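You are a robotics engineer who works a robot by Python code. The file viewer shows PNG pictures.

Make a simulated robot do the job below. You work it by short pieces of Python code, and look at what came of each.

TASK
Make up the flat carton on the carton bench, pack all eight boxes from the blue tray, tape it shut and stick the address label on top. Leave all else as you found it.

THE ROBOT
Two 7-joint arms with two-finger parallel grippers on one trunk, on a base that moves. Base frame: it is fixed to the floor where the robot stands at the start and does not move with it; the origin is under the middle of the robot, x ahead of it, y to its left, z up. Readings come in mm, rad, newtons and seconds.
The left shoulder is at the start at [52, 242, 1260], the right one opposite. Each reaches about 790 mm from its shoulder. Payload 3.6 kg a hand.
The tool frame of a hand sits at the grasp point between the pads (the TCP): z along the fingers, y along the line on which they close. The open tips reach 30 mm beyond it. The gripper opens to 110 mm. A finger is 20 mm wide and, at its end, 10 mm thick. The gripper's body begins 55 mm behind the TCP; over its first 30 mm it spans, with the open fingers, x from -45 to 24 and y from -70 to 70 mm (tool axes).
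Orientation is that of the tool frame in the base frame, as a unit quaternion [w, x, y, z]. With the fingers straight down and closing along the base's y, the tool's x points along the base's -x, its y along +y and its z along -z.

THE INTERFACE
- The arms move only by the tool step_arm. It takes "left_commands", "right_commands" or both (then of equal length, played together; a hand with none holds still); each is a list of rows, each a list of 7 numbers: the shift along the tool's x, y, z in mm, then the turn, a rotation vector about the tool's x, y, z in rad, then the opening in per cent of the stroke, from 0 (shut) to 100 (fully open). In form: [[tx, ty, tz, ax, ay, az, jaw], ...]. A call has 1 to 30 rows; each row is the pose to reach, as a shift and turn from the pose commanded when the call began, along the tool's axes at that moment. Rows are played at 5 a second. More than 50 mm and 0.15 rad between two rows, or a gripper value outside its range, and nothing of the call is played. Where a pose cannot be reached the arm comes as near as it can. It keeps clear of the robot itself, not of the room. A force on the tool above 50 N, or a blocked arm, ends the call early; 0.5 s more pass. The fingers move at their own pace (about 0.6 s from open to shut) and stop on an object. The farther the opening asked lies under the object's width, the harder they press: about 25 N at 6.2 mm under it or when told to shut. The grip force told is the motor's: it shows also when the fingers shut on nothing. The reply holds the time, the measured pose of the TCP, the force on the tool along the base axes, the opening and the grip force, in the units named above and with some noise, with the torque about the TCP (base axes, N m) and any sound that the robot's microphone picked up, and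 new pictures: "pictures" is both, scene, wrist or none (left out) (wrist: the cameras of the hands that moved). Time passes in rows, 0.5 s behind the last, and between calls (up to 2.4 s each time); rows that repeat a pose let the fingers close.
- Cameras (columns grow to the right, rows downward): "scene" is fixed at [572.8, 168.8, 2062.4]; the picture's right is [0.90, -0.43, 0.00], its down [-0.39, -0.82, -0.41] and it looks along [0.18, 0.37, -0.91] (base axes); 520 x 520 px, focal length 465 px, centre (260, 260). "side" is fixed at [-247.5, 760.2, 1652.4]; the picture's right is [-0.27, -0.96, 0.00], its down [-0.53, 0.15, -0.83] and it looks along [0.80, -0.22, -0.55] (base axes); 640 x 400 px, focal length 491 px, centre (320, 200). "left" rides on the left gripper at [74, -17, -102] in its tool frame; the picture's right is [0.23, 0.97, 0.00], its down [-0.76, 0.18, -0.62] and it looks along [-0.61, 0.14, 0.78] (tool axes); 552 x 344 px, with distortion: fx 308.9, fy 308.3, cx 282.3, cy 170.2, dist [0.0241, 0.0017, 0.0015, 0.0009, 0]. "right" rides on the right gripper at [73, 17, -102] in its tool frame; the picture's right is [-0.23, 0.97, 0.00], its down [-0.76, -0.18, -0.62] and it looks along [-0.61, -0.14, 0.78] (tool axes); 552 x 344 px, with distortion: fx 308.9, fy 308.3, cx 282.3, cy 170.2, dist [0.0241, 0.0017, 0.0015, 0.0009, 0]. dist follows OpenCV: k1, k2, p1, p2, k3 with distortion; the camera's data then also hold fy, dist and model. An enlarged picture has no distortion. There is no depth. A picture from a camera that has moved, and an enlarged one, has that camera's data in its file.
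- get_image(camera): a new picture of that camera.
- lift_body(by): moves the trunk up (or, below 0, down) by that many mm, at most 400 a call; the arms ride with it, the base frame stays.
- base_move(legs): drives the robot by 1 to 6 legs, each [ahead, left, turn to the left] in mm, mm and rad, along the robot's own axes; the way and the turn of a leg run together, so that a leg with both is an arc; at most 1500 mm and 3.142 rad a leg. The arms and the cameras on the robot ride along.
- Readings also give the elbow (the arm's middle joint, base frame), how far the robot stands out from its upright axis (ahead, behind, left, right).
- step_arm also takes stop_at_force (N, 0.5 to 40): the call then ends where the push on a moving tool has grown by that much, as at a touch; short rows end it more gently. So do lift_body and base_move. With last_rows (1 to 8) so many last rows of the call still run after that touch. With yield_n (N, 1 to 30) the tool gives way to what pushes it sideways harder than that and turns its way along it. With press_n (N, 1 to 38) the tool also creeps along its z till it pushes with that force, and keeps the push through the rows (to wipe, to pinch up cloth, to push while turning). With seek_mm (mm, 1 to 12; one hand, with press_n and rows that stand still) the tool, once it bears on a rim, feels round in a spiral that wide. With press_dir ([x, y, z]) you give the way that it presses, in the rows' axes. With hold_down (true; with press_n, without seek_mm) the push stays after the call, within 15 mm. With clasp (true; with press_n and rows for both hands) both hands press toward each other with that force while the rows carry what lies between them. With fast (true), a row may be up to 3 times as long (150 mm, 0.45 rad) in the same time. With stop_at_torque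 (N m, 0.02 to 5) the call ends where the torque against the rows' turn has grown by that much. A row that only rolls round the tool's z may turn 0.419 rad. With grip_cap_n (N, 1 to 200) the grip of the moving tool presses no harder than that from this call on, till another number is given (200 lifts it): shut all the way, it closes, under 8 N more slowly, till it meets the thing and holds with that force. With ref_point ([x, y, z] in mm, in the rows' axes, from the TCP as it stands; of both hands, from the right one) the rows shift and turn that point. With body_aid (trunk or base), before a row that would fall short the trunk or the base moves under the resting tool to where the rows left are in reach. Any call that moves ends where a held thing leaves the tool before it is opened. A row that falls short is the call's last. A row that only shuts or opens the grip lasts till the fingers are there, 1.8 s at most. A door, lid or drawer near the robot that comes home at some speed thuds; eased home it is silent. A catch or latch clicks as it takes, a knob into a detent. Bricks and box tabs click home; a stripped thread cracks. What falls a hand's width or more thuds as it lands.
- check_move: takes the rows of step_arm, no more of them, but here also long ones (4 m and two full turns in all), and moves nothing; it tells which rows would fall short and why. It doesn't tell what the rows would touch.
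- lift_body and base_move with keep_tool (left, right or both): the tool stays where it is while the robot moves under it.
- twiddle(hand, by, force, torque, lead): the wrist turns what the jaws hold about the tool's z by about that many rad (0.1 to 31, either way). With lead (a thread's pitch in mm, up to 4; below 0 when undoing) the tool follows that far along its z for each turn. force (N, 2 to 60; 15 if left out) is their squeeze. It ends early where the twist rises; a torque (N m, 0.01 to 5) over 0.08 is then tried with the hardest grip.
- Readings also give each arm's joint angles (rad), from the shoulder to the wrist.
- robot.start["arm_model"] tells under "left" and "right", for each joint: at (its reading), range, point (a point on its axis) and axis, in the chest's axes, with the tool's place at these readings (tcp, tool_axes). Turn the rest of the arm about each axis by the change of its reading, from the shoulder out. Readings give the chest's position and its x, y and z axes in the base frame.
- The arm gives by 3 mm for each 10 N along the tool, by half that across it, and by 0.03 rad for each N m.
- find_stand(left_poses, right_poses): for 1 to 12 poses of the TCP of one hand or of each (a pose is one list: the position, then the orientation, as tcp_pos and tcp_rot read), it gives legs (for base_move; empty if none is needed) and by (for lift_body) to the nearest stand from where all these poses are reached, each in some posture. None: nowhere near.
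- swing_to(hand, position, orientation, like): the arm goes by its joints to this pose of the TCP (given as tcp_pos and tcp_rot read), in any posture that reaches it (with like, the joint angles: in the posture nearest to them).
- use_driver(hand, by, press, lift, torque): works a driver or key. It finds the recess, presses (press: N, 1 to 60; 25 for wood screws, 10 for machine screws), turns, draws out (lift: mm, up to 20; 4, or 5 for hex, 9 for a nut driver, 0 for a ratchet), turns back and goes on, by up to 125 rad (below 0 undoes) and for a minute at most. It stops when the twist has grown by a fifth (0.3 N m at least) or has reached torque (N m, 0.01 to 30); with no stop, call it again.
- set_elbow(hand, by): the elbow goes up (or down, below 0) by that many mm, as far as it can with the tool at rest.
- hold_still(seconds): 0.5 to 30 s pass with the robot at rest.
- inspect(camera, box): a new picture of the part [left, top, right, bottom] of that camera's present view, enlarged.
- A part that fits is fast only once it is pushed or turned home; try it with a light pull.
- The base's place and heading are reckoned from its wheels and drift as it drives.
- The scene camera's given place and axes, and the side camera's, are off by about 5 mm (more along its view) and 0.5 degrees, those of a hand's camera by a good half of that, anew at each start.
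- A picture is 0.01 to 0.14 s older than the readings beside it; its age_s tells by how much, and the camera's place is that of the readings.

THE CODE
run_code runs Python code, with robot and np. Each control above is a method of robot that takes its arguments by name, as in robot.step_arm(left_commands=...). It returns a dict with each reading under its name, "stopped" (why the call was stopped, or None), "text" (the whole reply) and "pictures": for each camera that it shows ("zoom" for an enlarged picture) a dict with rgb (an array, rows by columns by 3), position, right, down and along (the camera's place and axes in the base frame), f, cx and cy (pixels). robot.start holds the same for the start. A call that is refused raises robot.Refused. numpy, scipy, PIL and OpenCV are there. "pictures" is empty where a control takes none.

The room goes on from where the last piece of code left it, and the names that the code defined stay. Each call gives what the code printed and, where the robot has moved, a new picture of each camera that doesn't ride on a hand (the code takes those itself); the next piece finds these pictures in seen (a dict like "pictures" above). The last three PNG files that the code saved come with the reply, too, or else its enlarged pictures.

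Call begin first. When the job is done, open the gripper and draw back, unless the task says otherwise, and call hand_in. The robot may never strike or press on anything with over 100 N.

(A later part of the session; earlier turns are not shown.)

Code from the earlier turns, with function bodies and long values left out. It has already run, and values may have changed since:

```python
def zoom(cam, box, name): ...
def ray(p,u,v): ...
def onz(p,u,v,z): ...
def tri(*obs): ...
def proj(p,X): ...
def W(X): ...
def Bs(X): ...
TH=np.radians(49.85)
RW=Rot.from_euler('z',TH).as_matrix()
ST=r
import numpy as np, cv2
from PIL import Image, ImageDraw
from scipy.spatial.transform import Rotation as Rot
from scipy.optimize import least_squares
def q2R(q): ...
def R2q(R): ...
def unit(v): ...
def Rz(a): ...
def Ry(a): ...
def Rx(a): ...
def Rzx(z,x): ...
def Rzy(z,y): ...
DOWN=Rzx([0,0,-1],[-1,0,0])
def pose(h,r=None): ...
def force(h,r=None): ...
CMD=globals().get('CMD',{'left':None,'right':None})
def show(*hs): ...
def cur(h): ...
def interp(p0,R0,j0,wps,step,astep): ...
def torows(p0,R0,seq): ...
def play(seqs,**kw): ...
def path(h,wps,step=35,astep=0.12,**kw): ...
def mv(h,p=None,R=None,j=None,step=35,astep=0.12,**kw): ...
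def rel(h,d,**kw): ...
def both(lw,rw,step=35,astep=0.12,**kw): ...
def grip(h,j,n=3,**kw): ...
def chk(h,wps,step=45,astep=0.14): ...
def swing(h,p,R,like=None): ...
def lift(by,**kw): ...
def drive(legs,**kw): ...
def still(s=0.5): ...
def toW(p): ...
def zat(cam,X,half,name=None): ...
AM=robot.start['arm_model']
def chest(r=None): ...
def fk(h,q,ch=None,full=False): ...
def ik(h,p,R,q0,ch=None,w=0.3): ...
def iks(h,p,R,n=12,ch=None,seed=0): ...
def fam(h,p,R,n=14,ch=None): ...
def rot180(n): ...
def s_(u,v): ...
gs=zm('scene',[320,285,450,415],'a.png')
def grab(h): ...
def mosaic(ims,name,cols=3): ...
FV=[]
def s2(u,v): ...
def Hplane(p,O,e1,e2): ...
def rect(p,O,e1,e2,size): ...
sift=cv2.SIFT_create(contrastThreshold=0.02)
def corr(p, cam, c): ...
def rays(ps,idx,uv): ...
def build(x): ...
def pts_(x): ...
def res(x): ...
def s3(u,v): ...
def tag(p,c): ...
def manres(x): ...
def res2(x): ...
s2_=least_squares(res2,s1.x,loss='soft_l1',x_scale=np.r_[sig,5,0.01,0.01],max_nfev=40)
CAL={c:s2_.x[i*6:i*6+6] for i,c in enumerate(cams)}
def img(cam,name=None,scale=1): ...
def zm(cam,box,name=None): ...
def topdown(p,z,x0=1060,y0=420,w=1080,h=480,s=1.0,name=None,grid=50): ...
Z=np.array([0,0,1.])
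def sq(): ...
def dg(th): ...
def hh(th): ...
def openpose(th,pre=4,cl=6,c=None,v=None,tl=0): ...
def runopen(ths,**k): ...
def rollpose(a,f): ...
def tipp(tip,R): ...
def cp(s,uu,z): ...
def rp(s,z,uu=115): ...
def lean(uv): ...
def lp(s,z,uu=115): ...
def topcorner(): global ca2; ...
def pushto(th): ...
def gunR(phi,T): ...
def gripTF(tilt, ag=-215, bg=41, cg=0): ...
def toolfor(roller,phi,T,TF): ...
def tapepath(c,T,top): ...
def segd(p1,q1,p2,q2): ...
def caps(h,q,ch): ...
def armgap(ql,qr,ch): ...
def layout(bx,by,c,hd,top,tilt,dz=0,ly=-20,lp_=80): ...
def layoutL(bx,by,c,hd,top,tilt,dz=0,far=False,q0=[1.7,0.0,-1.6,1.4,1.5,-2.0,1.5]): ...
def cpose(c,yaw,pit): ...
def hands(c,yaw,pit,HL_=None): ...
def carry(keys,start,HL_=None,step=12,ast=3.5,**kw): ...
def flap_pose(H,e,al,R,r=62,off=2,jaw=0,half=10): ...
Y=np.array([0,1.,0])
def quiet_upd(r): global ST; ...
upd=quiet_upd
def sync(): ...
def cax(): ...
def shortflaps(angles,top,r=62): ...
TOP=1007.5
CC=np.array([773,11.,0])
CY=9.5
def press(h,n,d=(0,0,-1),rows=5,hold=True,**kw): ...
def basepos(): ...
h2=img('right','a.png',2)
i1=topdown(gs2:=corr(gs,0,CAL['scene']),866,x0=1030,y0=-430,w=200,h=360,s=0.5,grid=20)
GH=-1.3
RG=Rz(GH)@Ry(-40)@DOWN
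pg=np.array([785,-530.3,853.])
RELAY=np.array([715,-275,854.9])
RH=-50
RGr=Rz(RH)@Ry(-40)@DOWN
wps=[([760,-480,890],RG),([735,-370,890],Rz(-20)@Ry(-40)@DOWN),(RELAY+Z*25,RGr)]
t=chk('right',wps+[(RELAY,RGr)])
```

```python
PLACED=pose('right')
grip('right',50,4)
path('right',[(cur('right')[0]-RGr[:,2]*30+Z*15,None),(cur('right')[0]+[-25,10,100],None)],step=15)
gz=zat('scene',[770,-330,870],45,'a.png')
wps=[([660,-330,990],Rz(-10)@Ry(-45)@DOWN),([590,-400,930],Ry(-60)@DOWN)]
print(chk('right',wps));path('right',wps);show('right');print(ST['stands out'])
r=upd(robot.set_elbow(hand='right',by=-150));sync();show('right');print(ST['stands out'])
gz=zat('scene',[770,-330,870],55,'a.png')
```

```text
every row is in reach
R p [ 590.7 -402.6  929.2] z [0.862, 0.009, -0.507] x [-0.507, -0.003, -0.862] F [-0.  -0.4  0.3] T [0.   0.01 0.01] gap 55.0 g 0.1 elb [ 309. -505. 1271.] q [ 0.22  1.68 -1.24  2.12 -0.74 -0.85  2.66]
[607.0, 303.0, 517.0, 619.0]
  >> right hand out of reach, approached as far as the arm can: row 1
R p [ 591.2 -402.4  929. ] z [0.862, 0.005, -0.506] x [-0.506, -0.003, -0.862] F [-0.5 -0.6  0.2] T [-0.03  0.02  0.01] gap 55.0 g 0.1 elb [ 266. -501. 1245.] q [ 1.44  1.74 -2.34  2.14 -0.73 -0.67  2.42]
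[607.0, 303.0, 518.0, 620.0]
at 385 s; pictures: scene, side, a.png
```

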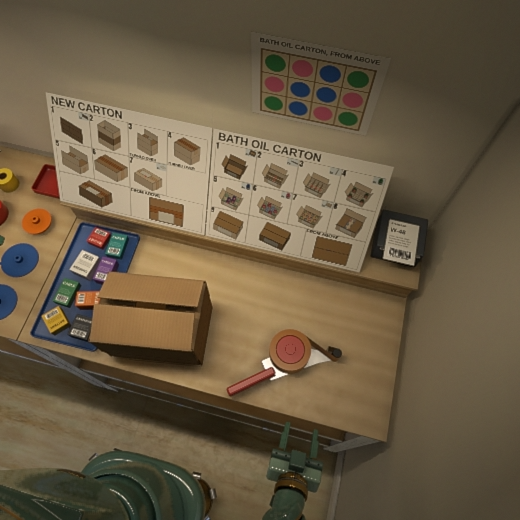

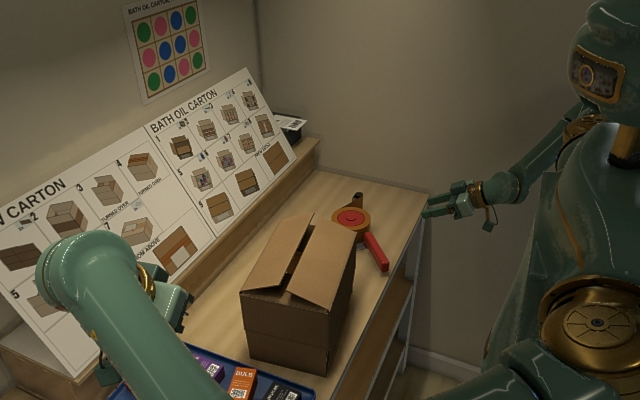

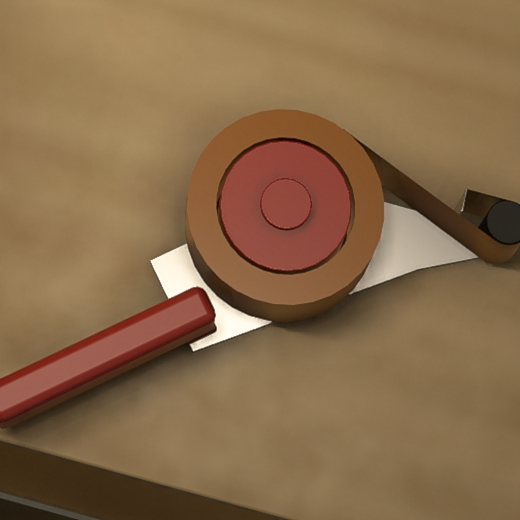

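```python
def simswing(h,q1,n=8):
    q0=np.array(ST[h+'_joint angles'])
    for f in np.linspace(0,1,n):
        p,R,pts=fk(h,q0*(1-f)+q1*f,None,True);print('  tip',(p+R[:,2]*30).round(0),'cam',(p+R@[74,0,-102]).round(0),'elb',pts[3].round(0),'wr',pts[5].round(0))
PARKR=(np.array([600,-300,960.]),Ry(-60)@DOWN)
q,e=ik('right',*PARKR,np.array([0.1,0.4,-0.5,2.1,-0.2,-0.9,1.6]));print(q,e);simswing('right',q)
```

```text
[-0.18  1.55 -0.71  2.42 -0.28 -1.11  2.21] 0.0012771605005556558
  tip [ 617. -403.  914.] cam [ 465. -403.  917.] elb [ 265. -500. 1245.] wr [ 427. -403. 1025.]
  tip [ 624. -393.  926.] cam [ 473. -396.  927.] elb [ 277. -502. 1253.] wr [ 433. -393. 1035.]
  tip [ 631. -378.  934.] cam [ 480. -383.  933.] elb [ 290. -503. 1257.] wr [ 439. -380. 1041.]
  tip [ 636. -360.  939.] cam [ 484. -367.  937.] elb [ 302. -503. 1255.] wr [ 443. -363. 1045.]
  tip [ 637. -341.  942.] cam [ 486. -348.  940.] elb [ 311. -503. 1251.] wr [ 444. -346. 1047.]
  tip [ 636. -324.  943.] cam [ 485. -330.  942.] elb [ 317. -502. 1243.] wr [ 443. -329. 1049.]
  tip [ 632. -309.  944.] cam [ 481. -313.  944.] elb [ 318. -502. 1234.] wr [ 440. -313. 1052.]
  tip [ 626. -300.  945.] cam [ 475. -300.  947.] elb [ 316. -501. 1226.] wr [ 435. -300. 1055.]
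at 385 s; pictures: none, as the robot has not moved
```

```python
def mkch(bx,by,hd,dz=0):
    return np.array([bx,by,1261.+dz])+Rz(hd)@[34,0,0],Rz(hd)@Ry(np.degrees(0.0893))
def tapepath2(c,T,top,p0=-4):
    T=unit(T);c=np.array([c[0],c[1],0.])
    return [(c-T*140+Z*(top-50),p0),(c-T*135+Z*top,p0),(c-T*120+Z*(top+12),10),(c+Z*(top+12),15),(c+T*120+Z*(top+12),40),(c+T*135+Z*top,58),(c+T*135+Z*(top-50),58),(c+T*135+Z*(top-50),25)]
TF=(np.array([-208,37,6.5]),Ry(-40)@DOWN)
def holdpose(c,cy,top,s=40,hd=22,pit=68):
    R=Rz(cy+hd)@Ry(-pit)@DOWN;tip=np.array([c[0],c[1],top+10*np.sin(np.radians(pit))])+Rz(cy)@[4,s,0]
    return tip-R[:,2]*30,R
def evalstand(bx,by,hd,dz,c,cy,top,verbose=False):
    ch=mkch(bx,by,hd,dz);rg=np.array(AM['left']['range']);worst=9;errs=0;gmin=999
    qr,er=ik('right',*holdpose(c,cy,top),np.array([1.0,0.4,-1.5,2.0,0.5,-1.7,1.9]),ch)
    q,e=ik('left',*PLACED,np.array([1.2,-0.1,-1.4,0.9,1.2,-1.3,1.2]),ch);pick=(round(e,1),q.copy())
    q=np.array([1.7,0.0,-1.6,1.4,1.5,-2.0,-1.0]);out=[]
    for ro,ph in tapepath2(c,Rz(cy)@Y,top):
        q,e=ik('left',*toolfor(ro,ph,Rz(cy)@Y,TF),q,ch);m=np.min(np.minimum(q-rg[:,0],rg[:,1]-q));worst=min(worst,m);errs=max(errs,e);g=armgap(q,qr,ch);gmin=min(g,gmin)
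        if verbose: print('    ',ph,q,round(e,1),round(g))
    print((bx,by,hd,dz),'pick',pick,'tape err %.1f margin %.2f gap %.0f'%(errs,worst,gmin),'R',qr,round(er,1))
for st in [(250,0,0,0),(250,0,-12,0),(250,0,-20,0),(230,0,-20,0),(280,0,-15,0),(250,0,-12,-60)]:
    evalstand(*st,(773,11),9.5,1007.5)
evalstand(250,0,-15,0,(773,11),9.5,1007.5,True)
```

```text
(250, 0, 0, 0) pick (np.float64(22.8), array([ 0.99, -0.37, -1.57,  0.82,  0.75, -0.8 ,  0.82])) tape err 26.5 margin 0.03 gap 69 R [ 1.18  0.42 -1.59  1.96  0.28 -1.22  1.7 ] 0.0
(250, 0, -12, 0) pick (np.float64(0.0), array([ 1.06, -0.18, -1.61,  0.98,  0.74, -0.9 ,  1.09])) tape err 17.5 margin 0.03 gap 86 R [ 1.23  0.18 -1.64  1.77  0.29 -1.04  1.6 ] 0.0
(250, 0, -20, 0) pick (np.float64(0.0), array([ 1.04,  0.02, -1.55,  1.18,  0.68, -1.02,  1.24])) tape err 44.5 margin 0.03 gap 93 R [ 1.26  0.03 -1.67  1.64  0.3  -0.92  1.52] 0.0
(230, 0, -20, 0) pick (np.float64(0.0), array([ 1.06,  0.01, -1.55,  1.11,  0.71, -0.96,  1.17])) tape err 26.4 margin 0.03 gap 92 R [ 1.28 -0.   -1.67  1.55  0.31 -0.84  1.5 ] 0.0
(280, 0, -15, 0) pick (np.float64(0.0), array([ 1.02, -0.09, -1.6 ,  1.17,  0.66, -1.04,  1.26])) tape err 55.2 margin 0.03 gap 84 R [ 1.21  0.15 -1.66  1.83  0.29 -1.1   1.61] 0.0
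(250, 0, -12, -60) pick (np.float64(0.0), array([ 1.14, -0.12, -1.54,  1.17,  0.84, -1.09,  1.14])) tape err 7.2 margin 0.03 gap 71 R [ 1.3   0.19 -1.54  1.85  0.48 -1.15  1.52] 0.0
     -4 [ 1.78 -0.12 -1.65  1.25  1.63 -2.17 -0.69] 0.0 88
     -4 [ 1.87 -0.1  -1.6   1.25  1.72 -2.24 -0.7 ] 0.0 124
     10 [ 1.9   0.21 -1.55  1.7   1.7  -2.19 -0.47] 0.0 118
     15 [ 1.91  0.68 -1.52  2.2   1.71 -2.17 -0.4 ] 0.0 105
     40 [ 2.9   1.83 -2.48  2.48  1.4  -1.36 -1.2 ] 24.9 209
     58 [ 2.3   2.23 -2.14  2.47  1.29 -0.73 -1.62] 0.0 236
     58 [ 2.25  2.24 -2.3   2.42  1.08 -0.54 -1.66] 0.0 223
     25 [ 2.64  1.35 -2.54  2.48  1.15 -1.31 -0.83] 28.1 146
(250, 0, -15, 0) pick (np.float64(0.0), array([ 1.05, -0.11, -1.59,  1.06,  0.71, -0.94,  1.15])) tape err 28.1 margin 0.03 gap 88 R [ 1.24  0.12 -1.65  1.72  0.29 -0.99  1.57] 0.0
at 385 s; pictures: none, as the robot has not moved
```

```python
for st in [(200,0,-15,0),(200,0,-15,-50),(190,0,-20,-30),(210,0,-12,-50),(180,0,-15,-60),(200,-10,-12,-30)]:
    evalstand(*st,(773,11),9.5,1007.5)
evalstand(200,0,-15,-40,(773,11),9.5,1007.5,True)
```

```text
(200, 0, -15, 0) pick (np.float64(0.0), array([ 1.11, -0.16, -1.58,  0.82,  0.84, -0.77,  0.92])) tape err 0.0 margin 0.10 gap 78 R [ 1.29  0.06 -1.65  1.51  0.31 -0.81  1.5 ] 0.0
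(200, 0, -15, -50) pick (np.float64(0.0), array([ 1.16, -0.09, -1.52,  1.01,  0.89, -0.95,  0.99])) tape err 0.0 margin 0.13 gap 63 R [ 1.35  0.08 -1.58  1.58  0.47 -0.9   1.42] 0.0
(190, 0, -20, -30) pick (np.float64(0.0), array([ 1.14,  0.01, -1.51,  1.05,  0.84, -0.93,  1.04])) tape err 0.0 margin 0.08 gap 72 R [ 1.36 -0.06 -1.64  1.41  0.43 -0.74  1.38] 0.0
(210, 0, -12, -50) pick (np.float64(0.0), array([ 1.16, -0.16, -1.54,  0.97,  0.9 , -0.94,  0.97])) tape err 0.0 margin 0.13 gap 63 R [ 1.33  0.15 -1.56  1.68  0.46 -0.98  1.46] 0.0
(180, 0, -15, -60) pick (np.float64(0.0), array([ 1.19, -0.11, -1.5 ,  0.94,  0.95, -0.92,  0.9 ])) tape err 0.0 margin 0.20 gap 58 R [ 1.39  0.05 -1.57  1.5   0.51 -0.84  1.36] 0.0
(200, -10, -12, -30) pick (np.float64(0.0), array([ 1.14, -0.16, -1.56,  0.91,  0.89, -0.86,  0.91])) tape err 0.0 margin 0.16 gap 69 R [ 1.32  0.11 -1.59  1.59  0.4  -0.92  1.48] 0.0
     -4 [ 1.8  -0.15 -1.57  1.01  1.51 -2.05 -0.97] 0.0 67
     -4 [ 1.88 -0.15 -1.51  0.97  1.58 -2.11 -1.01] 0.0 101
     10 [ 1.9   0.19 -1.47  1.48  1.62 -2.1  -0.74] 0.0 118
     15 [ 1.9   0.66 -1.42  1.99  1.67 -2.09 -0.66] 0.0 105
     40 [ 1.88  1.6  -1.48  2.38  1.37 -1.2  -1.1 ] 0.0 200
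     58 [ 1.88  1.93 -1.76  2.34  1.19 -0.54 -1.38] 0.0 236
     58 [ 1.98  1.94 -2.02  2.32  0.92 -0.43 -1.3 ] 0.0 223
     25 [ 2.22  1.37 -1.96  2.39  1.29 -1.43 -0.94] 0.0 142
(200, 0, -15, -40) pick (np.float64(0.0), array([ 1.15, -0.1 , -1.53,  0.98,  0.88, -0.92,  0.98])) tape err 0.0 margin 0.12 gap 67 R [ 1.34  0.07 -1.59  1.57  0.44 -0.88  1.43] 0.0
at 385 s; pictures: none, as the robot has not moved
```

```python
wps=[([570,-330,860],Ry(-50)@DOWN),([560,-290,780],Ry(-40)@DOWN)]
t=chk('right',wps);print(t)
if 'short' not in t:
    path('right',wps);show('right');print(ST['stands out'])
    drive([[-50,0,0],[0,0,np.radians(-15)]]);print(basepos())
    b=basepos()[0];d=Rz(15)@np.array([200-b[0],0-b[1],0])
    drive([[float(d[0]),float(d[1]),0]]);print(basepos());lift(-20);show();print(ST['stands out'])
```

```text
every row is in reach
R p [ 561.  -289.7  780.5] z [0.646, -0.006, -0.763] x [-0.763, 0.004, -0.646] F [ 0.5 -0.1  0.6] T [-0.02 -0.01  0.  ] gap 55.0 g 0.2 elb [ 399. -468. 1148.] q [ 0.92  1.17 -2.11  2.   -0.17 -1.08  2.38]
[607.0, 303.0, 518.0, 592.0]
(array([197.3,  53.2]), np.float64(-15.13))
(array([201.8,  -3.1]), np.float64(-15.19))
L p [ 814.6  144.3 1146.1] z [-0.054, -0.496, -0.866] x [0.084, 0.862, -0.499] F [ 0.3  0.5 -0.8] T [ 0.01 -0.03 -0.01] gap 0.0 g 19.4 elb [ 589.  373. 1203.] q [ 1.43  0.86 -0.91  1.33  2.44 -2.08 -0.22]
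R p [ 410.5 -412.2  762.1] z [0.619, -0.173, -0.766] x [-0.739, 0.203, -0.642] F [ 1.  -0.5  0. ] T [0.01 0.01 0.01] gap 55.0 g 0.0 elb [ 124. -519. 1097.] q [ 0.04  1.18 -1.04  2.02 -0.14 -0.9   1.89]
[606.0, 324.0, 537.0, 594.0]
at 391 s; pictures: scene, side
```

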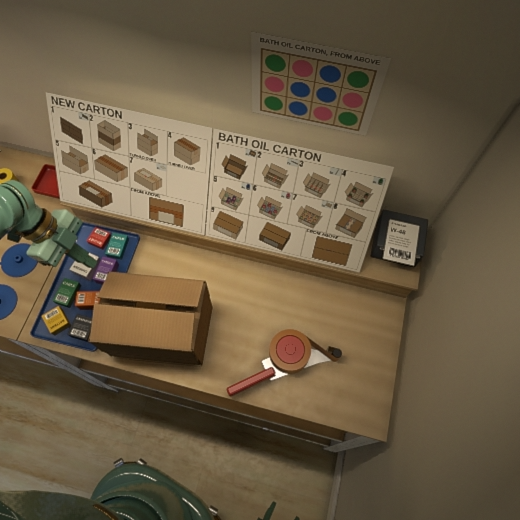

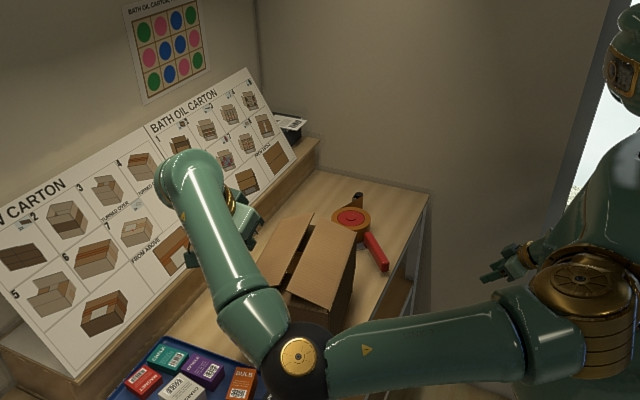

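```python
ODO=np.zeros(3)  # dx, dy, dtheta(deg): true = Rz(dth)*odo + d
def Wr(X): return Rz(ODO[2])@W(X)+[ODO[0],ODO[1],0]
def Wv(X): return Rz(ODO[2])@W(X)
def pose(h,r=None):
    r=r or ST
    return Wr(r[h+'_tcp_pos']),Rz(ODO[2])@RW.T@q2R(r[h+'_tcp_rot'])
def force(h,r=None): return Wv((r or ST)[h+'_ft_force'])
def chest(r=None):
    r=r or ST
    return Wr(r['chest position']),Rz(ODO[2])@RW.T@np.array(r['chest axes']).T
def toOdo(p,R): return Bs(Rz(-ODO[2])@(np.array(p,float)-[ODO[0],ODO[1],0])),RW@Rz(-ODO[2])@R
def swing(h,p,R,like=None):
    kw={} if like is None else {'like':[float(x) for x in like]}
    a,b=toOdo(p,R)
    r=upd(robot.swing_to(hand=h,position=[float(x) for x in a],orientation=R2q(b),**kw)); CMD[h]=None; return r
def basepos(): return Wr([*ST['robot x, y, heading'][:2],0])[:2].round(1),round(np.degrees(ST['robot x, y, heading'][2]-TH)+ODO[2],2)
def camW(p,cam):
    q=corr(toW(p),0,CAL[cam])
    if cam in('left','right'):
        q['position']=Rz(ODO[2])@q['position']+[ODO[0],ODO[1],0]
        for k in('right','down','along'): q[k]=Rz(ODO[2])@q[k]
    return q
def img(cam,name=None,scale=1):
    p=camW(robot.get_image(camera=cam)['pictures'][cam],cam)
    if name:
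        im=Image.fromarray(p['rgb'])
        if scale!=1: im=im.resize((int(im.width*scale),int(im.height*scale)),Image.LANCZOS)
        im.save(name)
    return p
def zm(cam,box,name=None):
    p=camW(robot.inspect(camera=cam,box=[int(b) for b in box])['pictures']['zoom'],cam)
    if name: Image.fromarray(p['rgb']).save(name)
    return p
a_,b_,c_=s2_.x[-3:];NB=np.array([1,b_,-0.64+c_]);DB=1020+a_-0.64*958+c_*958
def onboard(y,z): return np.array([DB-NB[1]*y-NB[2]*z,y,z])
BO=onboard(400,1240);BE1=unit(onboard(0,1240)-BO)*0.6;BE2=unit(onboard(400,900)-BO)*0.6;BSZ=(1600,620)
def bfeat(p):
    im,m,H=rect(p,BO,BE1,BE2,BSZ);g=cv2.GaussianBlur(cv2.cvtColor(im,cv2.COLOR_RGB2GRAY),(0,0),0.9)
    kp,de=sift.detectAndCompute(g,cv2.erode(m,np.ones((15,15),np.uint8)));xy=np.array([k.pt for k in kp]).reshape(-1,2)
    return xy,de,H
BREF=[bfeat(corr(FV[k],0,CAL['scene'])) for k in(2,3,4,6,7)]
def reloc(ps,apply=True):
    global ODO
    Xs=[];Os=[];Ds=[]
    for p in ps:
        xy,de,H=bfeat(p)
        if len(xy)<3: continue
        uv=cv2.perspectiveTransform(xy[None].astype(float),H)[0]
        for rxy,rde,_ in BREF:
            for m,n in cv2.BFMatcher().knnMatch(de,rde,k=2):
                if m.distance<0.65*n.distance and np.linalg.norm(xy[m.queryIdx]-rxy[m.trainIdx])*0.6<35:
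                    o,d=ray(p,*uv[m.queryIdx]);Os.append(o);Ds.append(d);Xs.append(BO+BE1*rxy[m.trainIdx][0]+BE2*rxy[m.trainIdx][1])
    Xs,Os,Ds=map(np.array,(Xs,Os,Ds));c=np.array([800,0,0.])
    def f(x):
        R=Rz(x[2]);o=(Os-c)@R.T+c+[x[0],x[1],0];d=Ds@R.T
        return np.r_[np.cross(Xs-o,d).ravel()/0.7,x[2]/0.1]
    s=least_squares(f,np.zeros(3),loss='soft_l1');x=s.x
    print('reloc n',len(Xs),'shift at bench',x.round(2),'res',np.median(np.abs(s.fun)).round(2))
    if apply:
        t=Rz(x[2])@(np.array([ODO[0],ODO[1],0])-c)+c+[x[0],x[1],0];ODO=np.array([t[0],t[1],ODO[2]+x[2]]);sync()
    return x
wps=[([780,170,1150],Rz(-20)@Ry(-25)@DOWN,100),([790,170,1140],Rz(-5)@Ry(-35)@DOWN,100)]
print(chk('left',wps));path('left',wps);still(0.5);v1=zm('left',[90,0,450,224],'a.png')
wps=[([770,-60,1160],Rz(-25)@Ry(-35)@DOWN,100)]
print(chk('left',wps));path('left',wps);still(0.5);v2=zm('left',[90,0,450,224],'b.png')
reloc([v1],False);reloc([v2],False);reloc([v1,v2]);print(ODO,basepos())
```

```text
every row is in reach
every row is in reach
reloc n 538 shift at bench [0.96 1.17 0.22] res 0.11
reloc n 668 shift at bench [1.04 1.52 0.18] res 0.28
reloc n 1206 shift at bench [0.97 1.25 0.21] res 0.2
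[ 0.97 -1.7   0.21] (array([202.7,  -4. ]), np.float64(-14.97))
at 397 s; pictures: scene, side, a.png, b.png
```

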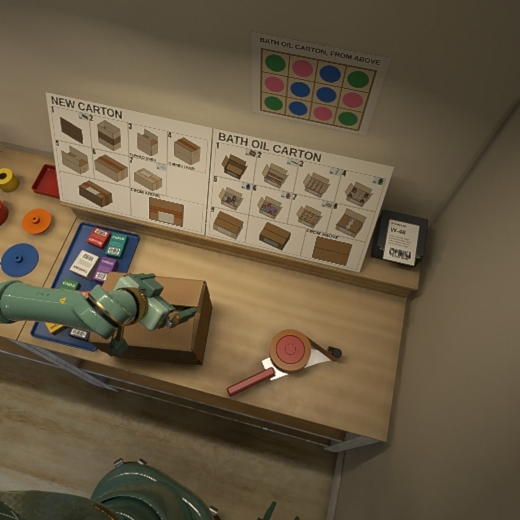

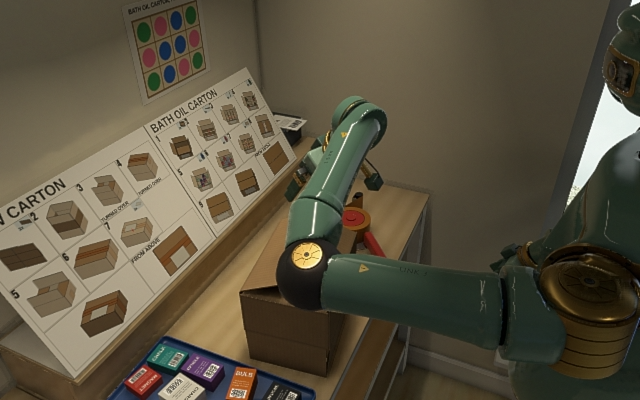

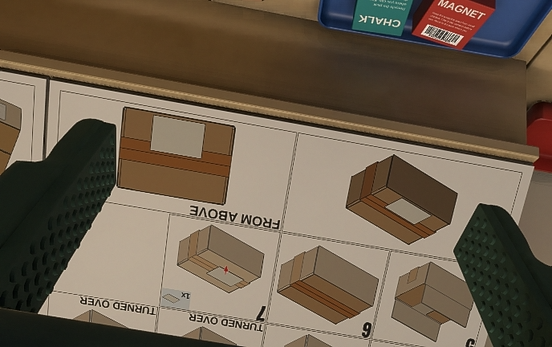

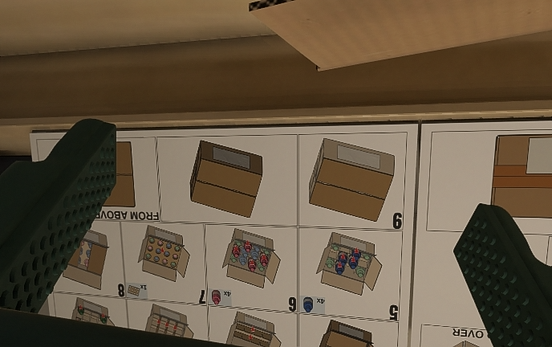

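```python
gz=zat('scene',[770,-330,870],62,'a.png')
Image.fromarray(topdown(gz,870,x0=900,y0=-180,w=320,h=260,s=0.5,grid=20)).save('b.png')
pL=PLACED[0].copy();pL[2]=854;RL=Rz(RH)@Ry(-40)@DOWN
wps=[([740,-200,1150],Rz(-45)@Ry(-40)@DOWN,50),(pL+[-10,5,170],RL,50),(pL+[-20,20,70],RL,50)]
t=chk('left',wps+[(pL,RL)]);print(t)
if 'short' not in t:
    path('left',wps,step=25);show('left');hl=img('left','c.png',2)
```

```text
every row is in reach
L p [ 694.3 -253.1  922.9] z [0.42, -0.491, -0.763] x [-0.49, 0.585, -0.646] F [0.  0.  0.5] T [ 0.01 -0.02 -0.02] gap 55.3 g 0.1 elb [ 577.  125. 1087.] q [ 1.15  0.03 -1.43  1.34  0.88 -1.22  1.14]
at 401 s; pictures: scene, side, a.png, b.png, c.png
```

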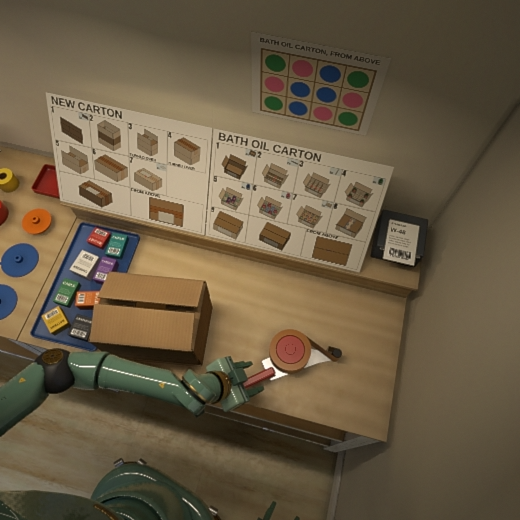

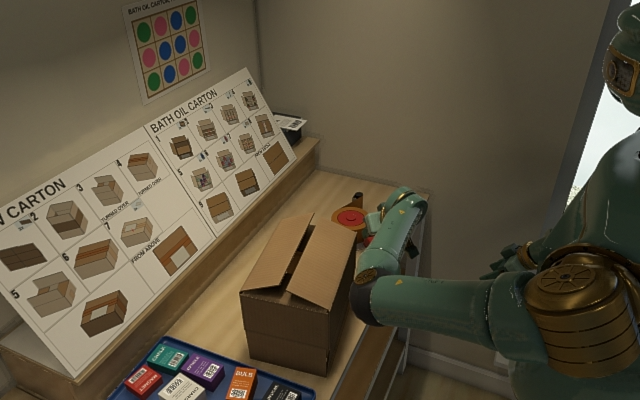

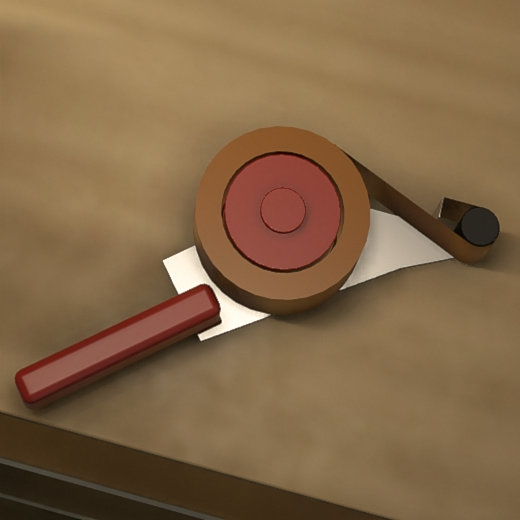

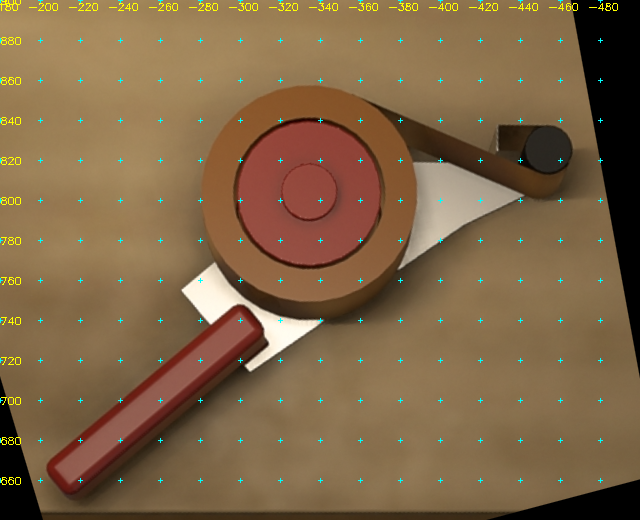

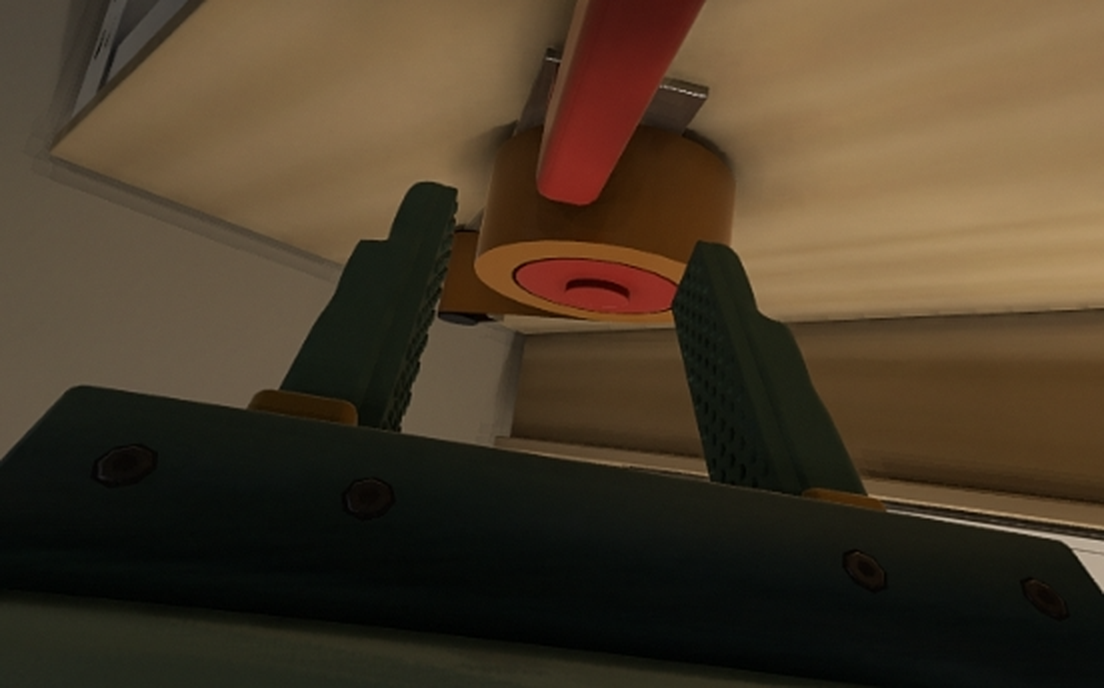

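```python
ro=onz(gz,479,226,875);hu=onz(gz,283,210,877);hf=onz(gz,213,299,865);he=onz(gz,22,386,865)
ga=unit(hf-he);gb=np.cross(Z,ga);print(ro,hu,hf,he,np.degrees(np.arctan2(ga[1],ga[0])))
for n,X in(('hub',hu),('hf',hf),('he',he),('blade',onz(gz,443,198,874))): print(n,(X-ro)@ga,(X-ro)@gb)
bh=(hf-ro)@gb
pL=ro+ga*-208+gb*bh;pL[2]=854;RH=np.degrees(np.arctan2(ga[1],ga[0]));RL=Rz(RH)@Ry(-40)@DOWN;print(pL)
sync();path('left',[(pL-RL[:,2]*30,RL,45),(pL,RL,45)],step=8,stop_at_force=6);show('left')
grip('left',0,5);still(0.5);show('left')
img('left','b.png',2);gz2=zat('scene',[770,-330,870],62,'a.png')
```

```text
[ 824.05 -453.03  875.  ] [ 802.4  -334.62  877.  ] [ 741.26 -306.06  865.  ] [ 662.11 -208.38  865.  ] -50.98213177453572
hub -105.63184046474107 57.726481811570174
hf -166.30857315983738 28.19695749240899
he -292.03167760489066 28.19695749240899
blade -11.793092553354201 24.618815524304285
[ 715.01 -273.67  854.  ]
L p [ 715.2 -273.5  855.3] z [0.397, -0.501, -0.769] x [-0.483, 0.598, -0.64] F [0.6 0.5 0.5] T [-0.01  0.02  0.01] gap 49.3 g 0.1 elb [ 557.   89. 1072.] q [ 1.11 -0.1  -1.48  0.96  0.84 -0.9   0.92]
L p [ 715.4 -273.6  855.1] z [0.401, -0.499, -0.769] x [-0.483, 0.598, -0.64] F [0.3 0.6 0. ] T [0.04 0.   0.08] gap 22.0 g 24.8 elb [ 554.   87. 1075.] q [ 1.11 -0.11 -1.48  0.96  0.84 -0.9   0.92]
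at 406 s; pictures: scene, side, b.png, a.png
```

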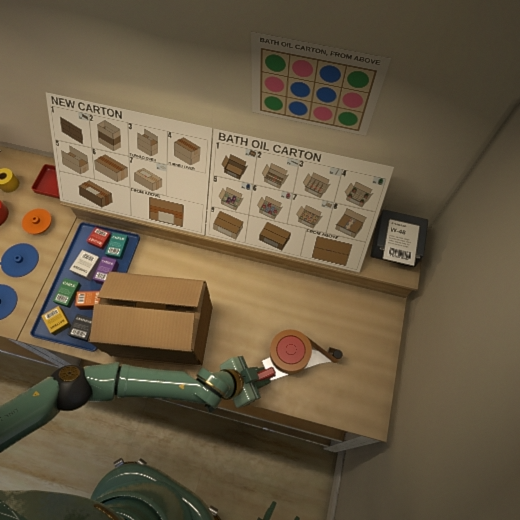

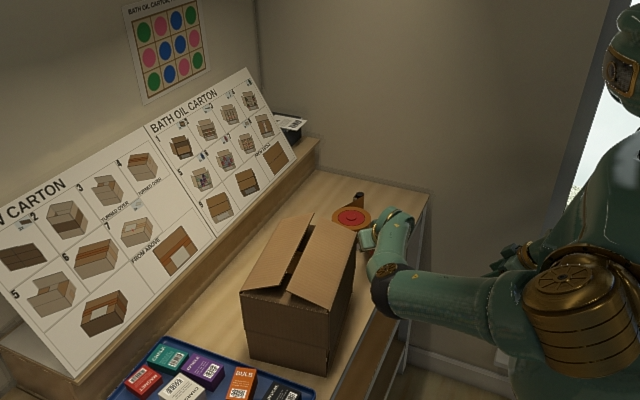

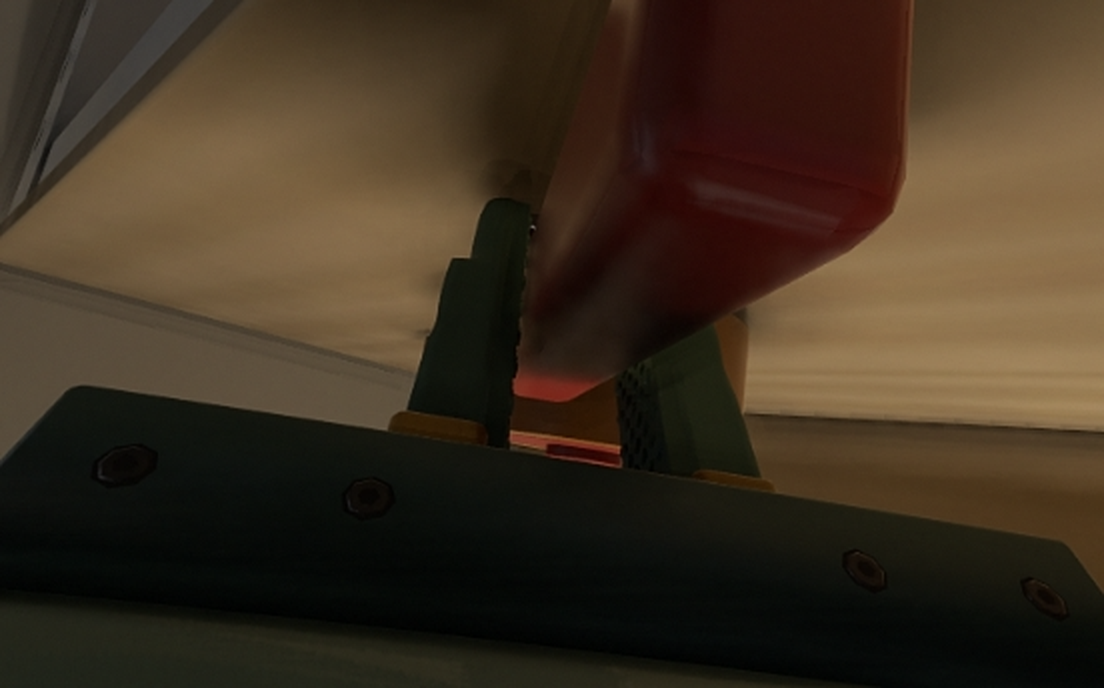

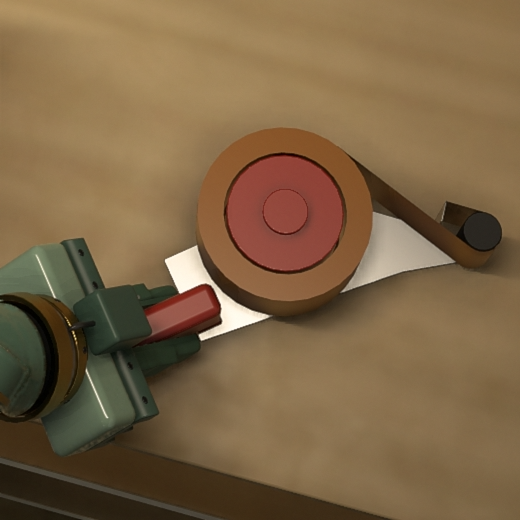

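```python
def setTF(ro_xy):
    global TF
    p,R=pose('left');b=unit(R[:,1]*[1,1,0]);a=np.cross(b,Z);G=np.c_[a,b,Z];o=np.array([ro_xy[0],ro_xy[1],848.5])
    TF=(G.T@(p-o),G.T@R);print(TF[0]);return G,o
G,o=setTF(onz(gz2,482,231,875));print('hub',G.T@(onz(gz2,285,211,877)-o),'blade',G.T@(onz(gz2,446,202,874)-o))
GUNREST=pose('left')
GP=np.array([[12*np.cos(t),12*np.sin(t),c] for t in np.linspace(0,6.28,8) for c in(-28,27)]+[[-105+55*np.cos(t),59+55*np.sin(t),c] for t in np.linspace(0,6.28,12) for c in(-28,28)]+[[-295,30,0],[-178,80,-28]])
def gunframe(p,R):
    G=R@TF[1].T;return p-G@TF[0],G
def gunpts(p,R):
    o,G=gunframe(p,R);return o+GP@G.T
def boxdist(P,top=1045):
    q=(P-CC)@Rz(CY);d=np.c_[np.abs(q[:,0])-88,np.abs(q[:,1])-123,P[:,2]-top];return np.min(np.linalg.norm(np.maximum(d,0),axis=1))
ex,ey=cax()
hov=toolfor(CC-ey*215+Z*1040,0,ey,TF)
wps=[(GUNREST[0]+Z*30,RL),(GUNREST[0]+[-10,0,200],RL),(GUNREST[0]+[0,10,290],Rz(-35)@Rot.from_rotvec(RL[:,1]*np.radians(35)).as_matrix()@RL),hov]
seq=interp(*cur('left'),0,wps,30,0.1);q=np.array(ST['left_joint angles'])
for k,(p,R,j) in enumerate(seq):
    q,e=ik('left',p,R,q)
    if k%3==0: P_=gunpts(p,R);print(k,round(e),q,'box',round(boxdist(P_)),'zmin',round(P_[:,2].min()),'ymin',round(P_[:,1].min()),'xmax',round(P_[:,0].max()))
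print(chk('left',wps))
```

```text
[-208.15   31.51    6.6 ]
hub [-105.15   59.88   28.5 ] blade [-11.55  25.09  25.5 ]
0 0 [ 1.12 -0.08 -1.47  1.02  0.84 -0.95  0.95] box 95 zmin 835 ymin -467 xmax 855
3 0 [ 1.22 -0.03 -1.41  1.22  0.96 -1.17  1.04] box 96 zmin 907 ymin -467 xmax 852
6 0 [ 1.34 -0.01 -1.34  1.35  1.14 -1.38  1.12] box 99 zmin 992 ymin -467 xmax 847
9 0 [ 1.46 -0.05 -1.27  1.26  1.44 -1.55  0.94] box 93 zmin 1011 ymin -477 xmax 840
12 0 [ 1.57 -0.17 -1.2   0.98  1.73 -1.78  0.66] box 108 zmin 998 ymin -480 xmax 827
15 2 [ 1.85 -0.37 -1.57  0.46  2.32 -1.86  0.26] box 144 zmin 992 ymin -466 xmax 809
18 24 [ 1.89 -0.37 -1.57  0.48  2.33 -2.01  0.13] box 165 zmin 987 ymin -439 xmax 809
21 33 [ 1.92 -0.37 -1.57  0.52  2.23 -2.07 -0.05] box 158 zmin 982 ymin -404 xmax 819
24 37 [ 1.94 -0.37 -1.57  0.56  2.11 -2.1  -0.26] box 147 zmin 982 ymin -373 xmax 828
27 34 [ 1.95 -0.37 -1.57  0.59  1.95 -2.09 -0.51] box 136 zmin 988 ymin -360 xmax 836
30 26 [ 1.96 -0.37 -1.57  0.6   1.78 -2.03 -0.78] box 113 zmin 1000 ymin -343 xmax 844
33 12 [ 1.96 -0.37 -1.57  0.6   1.6  -1.92 -1.08] box 87 zmin 1020 ymin -324 xmax 852
left hand would fall short: row 12, 13, 14, 15, 16, 17, 18, 19, 20, 21, 22, 23, 24, 25 (row 12: joint 2 at its end (1 is at the shoulder); short by 12.0 mm and 0.122 rad; no clear posture reaches the last pose from here; it does with the base 100.0 mm ahead and 0.0 to the left; it does with the tool turned by [0.105, -0.192, -0.14] rad about the base axes; with body_aid the robot looks for a place from which the rows are in reach)
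at 406 s; pictures: scene, side
```

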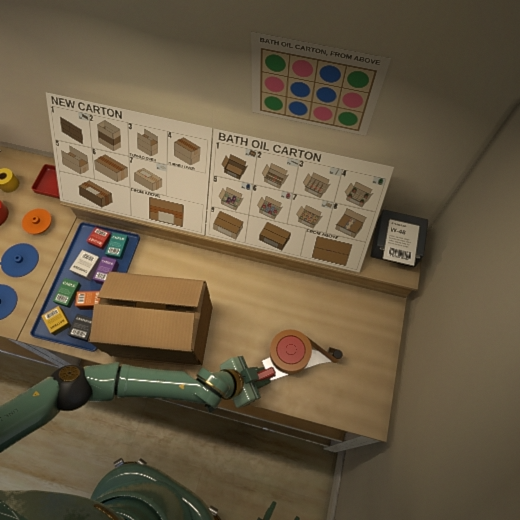

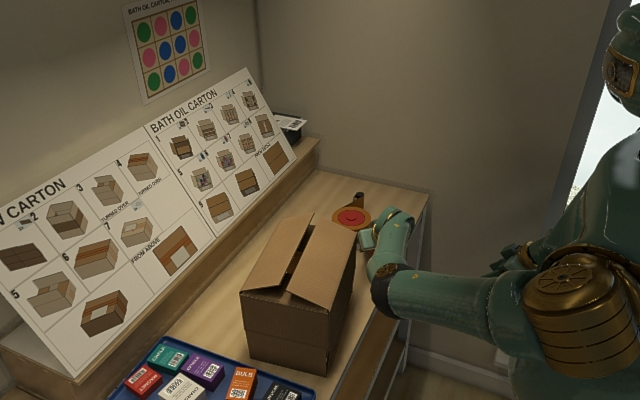

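```python
hov=toolfor(CC-ey*150+Z*1080,5,ey,TF)
def simpath(wps,h='left',every=3):
    seq=interp(*cur(h),0,wps,30,0.1);q=np.array(ST[h+'_joint angles'])
    for k,(p,R,j) in enumerate(seq):
        q,e=ik(h,p,R,q)
        if k%every==0: P_=gunpts(p,R);print(k,round(e),q,'box',round(boxdist(P_)),'zmin',round(P_[:,2].min()),'ymin',round(P_[:,1].min()),'xmax',round(P_[:,0].max()))
Rmid=Rz(-35)@Rot.from_rotvec(RL[:,1]*np.radians(30)).as_matrix()@RL
wps=[(GUNREST[0]+Z*30,RL),(GUNREST[0]+[-15,10,200],RL),(np.array([690,-160,1210]),Rmid),hov]
simpath(wps,every=4);t=chk('left',wps);print(t)
if 'short' not in t:
    path('left',wps[:1],step=6);show('left')
    path('left',wps[1:],step=20,astep=0.07);still(0.5);show('left')
zat('side',[790,-130,1150],70,'a.png');img('left','b.png',2);
```

```text
0 0 [ 1.12 -0.08 -1.47  1.02  0.84 -0.95  0.95] box 95 zmin 835 ymin -467 xmax 855
4 0 [ 1.25  0.   -1.39  1.31  1.02 -1.26  1.09] box 94 zmin 936 ymin -462 xmax 848
8 0 [ 1.43  0.05 -1.29  1.46  1.36 -1.54  1.09] box 85 zmin 1026 ymin -452 xmax 835
12 0 [ 1.64  0.1  -1.22  1.38  1.95 -1.89  0.83] box 105 zmin 1048 ymin -413 xmax 806
16 0 [ 1.85  0.06 -1.26  1.17  2.4  -2.26  0.64] box 128 zmin 1066 ymin -356 xmax 781
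20 0 [ 1.9  -0.04 -1.28  1.03  2.36 -2.45  0.38] box 117 zmin 1051 ymin -319 xmax 798
24 0 [ 1.9  -0.1  -1.24  0.98  2.2  -2.58  0.09] box 96 zmin 1042 ymin -283 xmax 812
28 0 [ 1.85 -0.12 -1.16  1.04  1.92 -2.62 -0.27] box 53 zmin 1045 ymin -269 xmax 825
32 0 [ 1.8  -0.07 -1.13  1.16  1.58 -2.47 -0.74] box 32 zmin 1062 ymin -248 xmax 839
every row is in reach
L p [ 715.6 -273.8  885.6] z [0.397, -0.502, -0.769] x [-0.486, 0.595, -0.64] F [ 0.5 -0.3 -3.9] T [ 0.25  0.31 -0.02] gap 22.0 g 25.2 elb [ 564.   97. 1085.] q [ 1.14 -0.07 -1.45  1.06  0.88 -1.    0.95]
  !! left off by 4.2 mm 0.003 rad
  !! left off by 4.8 mm 0.010 rad
L p [ 797.9 -151.4 1291.2] z [0.765, 0.072, -0.639] x [0.622, 0.169, 0.764] F [ 0.4  0.8 -4.1] T [ 0.12 -0.    0.  ] gap 22.0 g 25.0 elb [ 602.  100. 1312.] q [ 1.88 -0.03 -1.26  1.16  1.57 -2.29 -0.89]
at 418 s; pictures: scene, side, a.png, b.png
```

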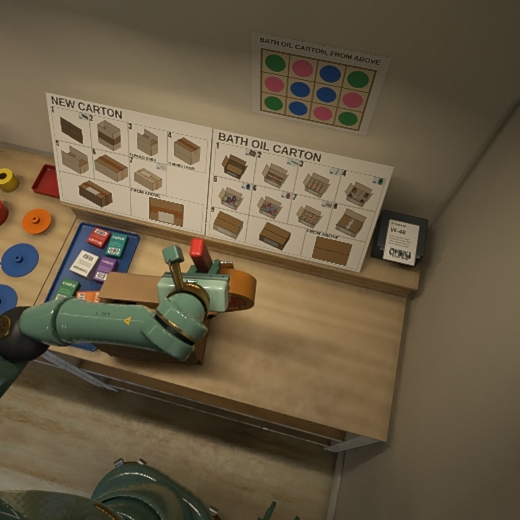

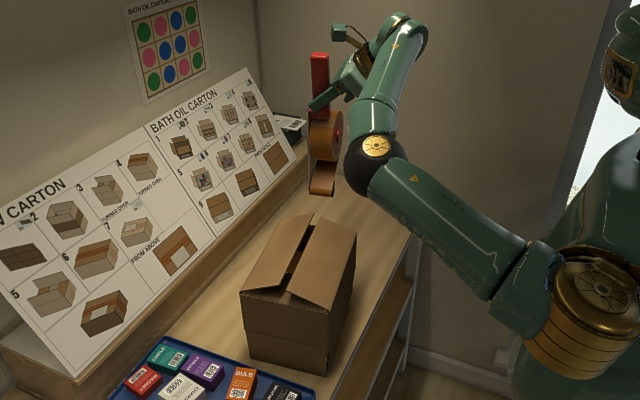

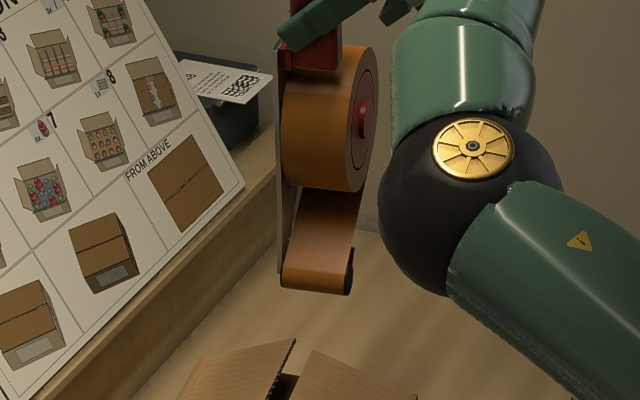

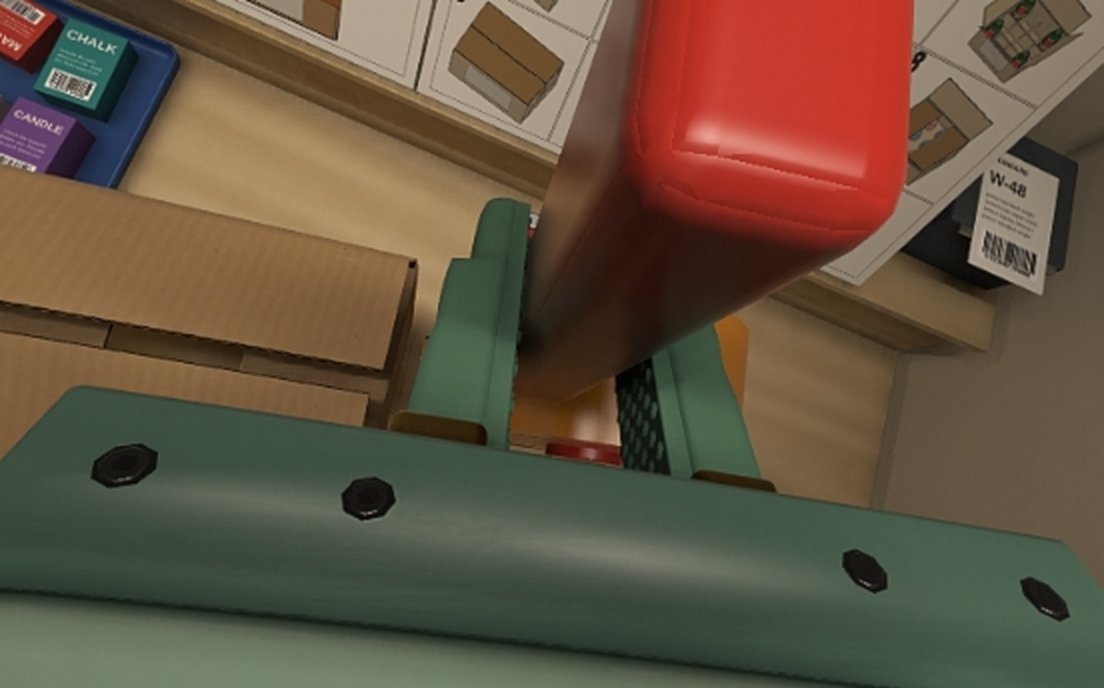

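```python
def holdpose(c,cy,top,s=40,hd=24,pit=66,across=4):
    R=Rz(cy+hd)@Ry(-pit)@DOWN;tip=np.array([c[0],c[1],top+10*np.sin(np.radians(pit))])+Rz(cy)@[across,s,0]
    return tip-R[:,2]*30,R
ph,Rh=holdpose(CC,CY,TOP,s=45)
wps=[([480,-330,900],Rz(0)@Ry(-50)@DOWN,80),([580,-200,1040],Rz(25)@Ry(-60)@DOWN,80),(ph+Z*55-Rh[:,2]*[1,1,0]*110,Rh,80),(ph+Z*55,Rh,80)]
t=chk('right',wps+[(ph,Rh)]);print(t)
q=np.array(ST['right_joint angles'])
for w in wps: q,e=ik('right',np.array(w[0],float),w[1],q);print(q,round(e),fk('right',q,None,True)[2][3].round(0))
if 'short' not in t:
    for w in wps: path('right',[w],step=25);show('right')
pr=img('right','b.png',2);zat('side',[780,0,1030],70,'a.png');
```

```text
every row is in reach
[ 0.22  1.23 -1.01  2.42  0.09 -1.07  1.59] 0 [ 151. -535. 1111.]
[ 0.82  0.91 -1.09  2.46  0.69 -1.16  1.13] 0 [ 282. -512. 1084.]
[ 1.02  0.24 -1.2   2.06  0.66 -1.3   1.12] 0 [ 427. -364. 1057.]
[ 1.14  0.01 -1.22  1.62  0.65 -1.08  0.99] 0 [ 467. -300. 1085.]
R p [ 480.5 -330.7  900. ] z [0.764, -0.002, -0.646] x [-0.646, -0.004, -0.764] F [-0.   0.8 -0.3] T [0.02 0.03 0.04] gap 88.0 g 0.1 elb [ 147. -536. 1111.] q [ 0.22  1.23 -1.01  2.41  0.08 -1.07  1.59]
R p [ 578.7 -200.  1039.4] z [0.783, 0.368, -0.501] x [-0.453, -0.215, -0.865] F [ 1.2 -0.4  0.4] T [-0.02 -0.03 -0.03] gap 88.0 g 0.0 elb [ 276. -505. 1078.] q [ 0.78  0.89 -1.05  2.46  0.7  -1.17  1.1 ]
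R p [ 662.6  -12.5 1081. ] z [0.762, 0.502, -0.409] x [-0.339, -0.23, -0.912] F [ 0.8 -0.3  0.6] T [-0.01 -0.01  0.05] gap 88.0 g 0.0 elb [ 416. -357. 1047.] q [ 0.98  0.23 -1.17  2.06  0.65 -1.31  1.07]
  !! right off by 4.0 mm 0.006 rad
R p [ 746.5   42.4 1080.1] z [0.762, 0.502, -0.409] x [-0.339, -0.23, -0.912] F [-0.2  0.7  0.3] T [0.   0.   0.03] gap 88.0 g 0.0 elb [ 460. -292. 1081.] q [ 1.1  -0.   -1.19  1.61  0.63 -1.09  0.95]
at 426 s; pictures: scene, side, b.png, a.png
```

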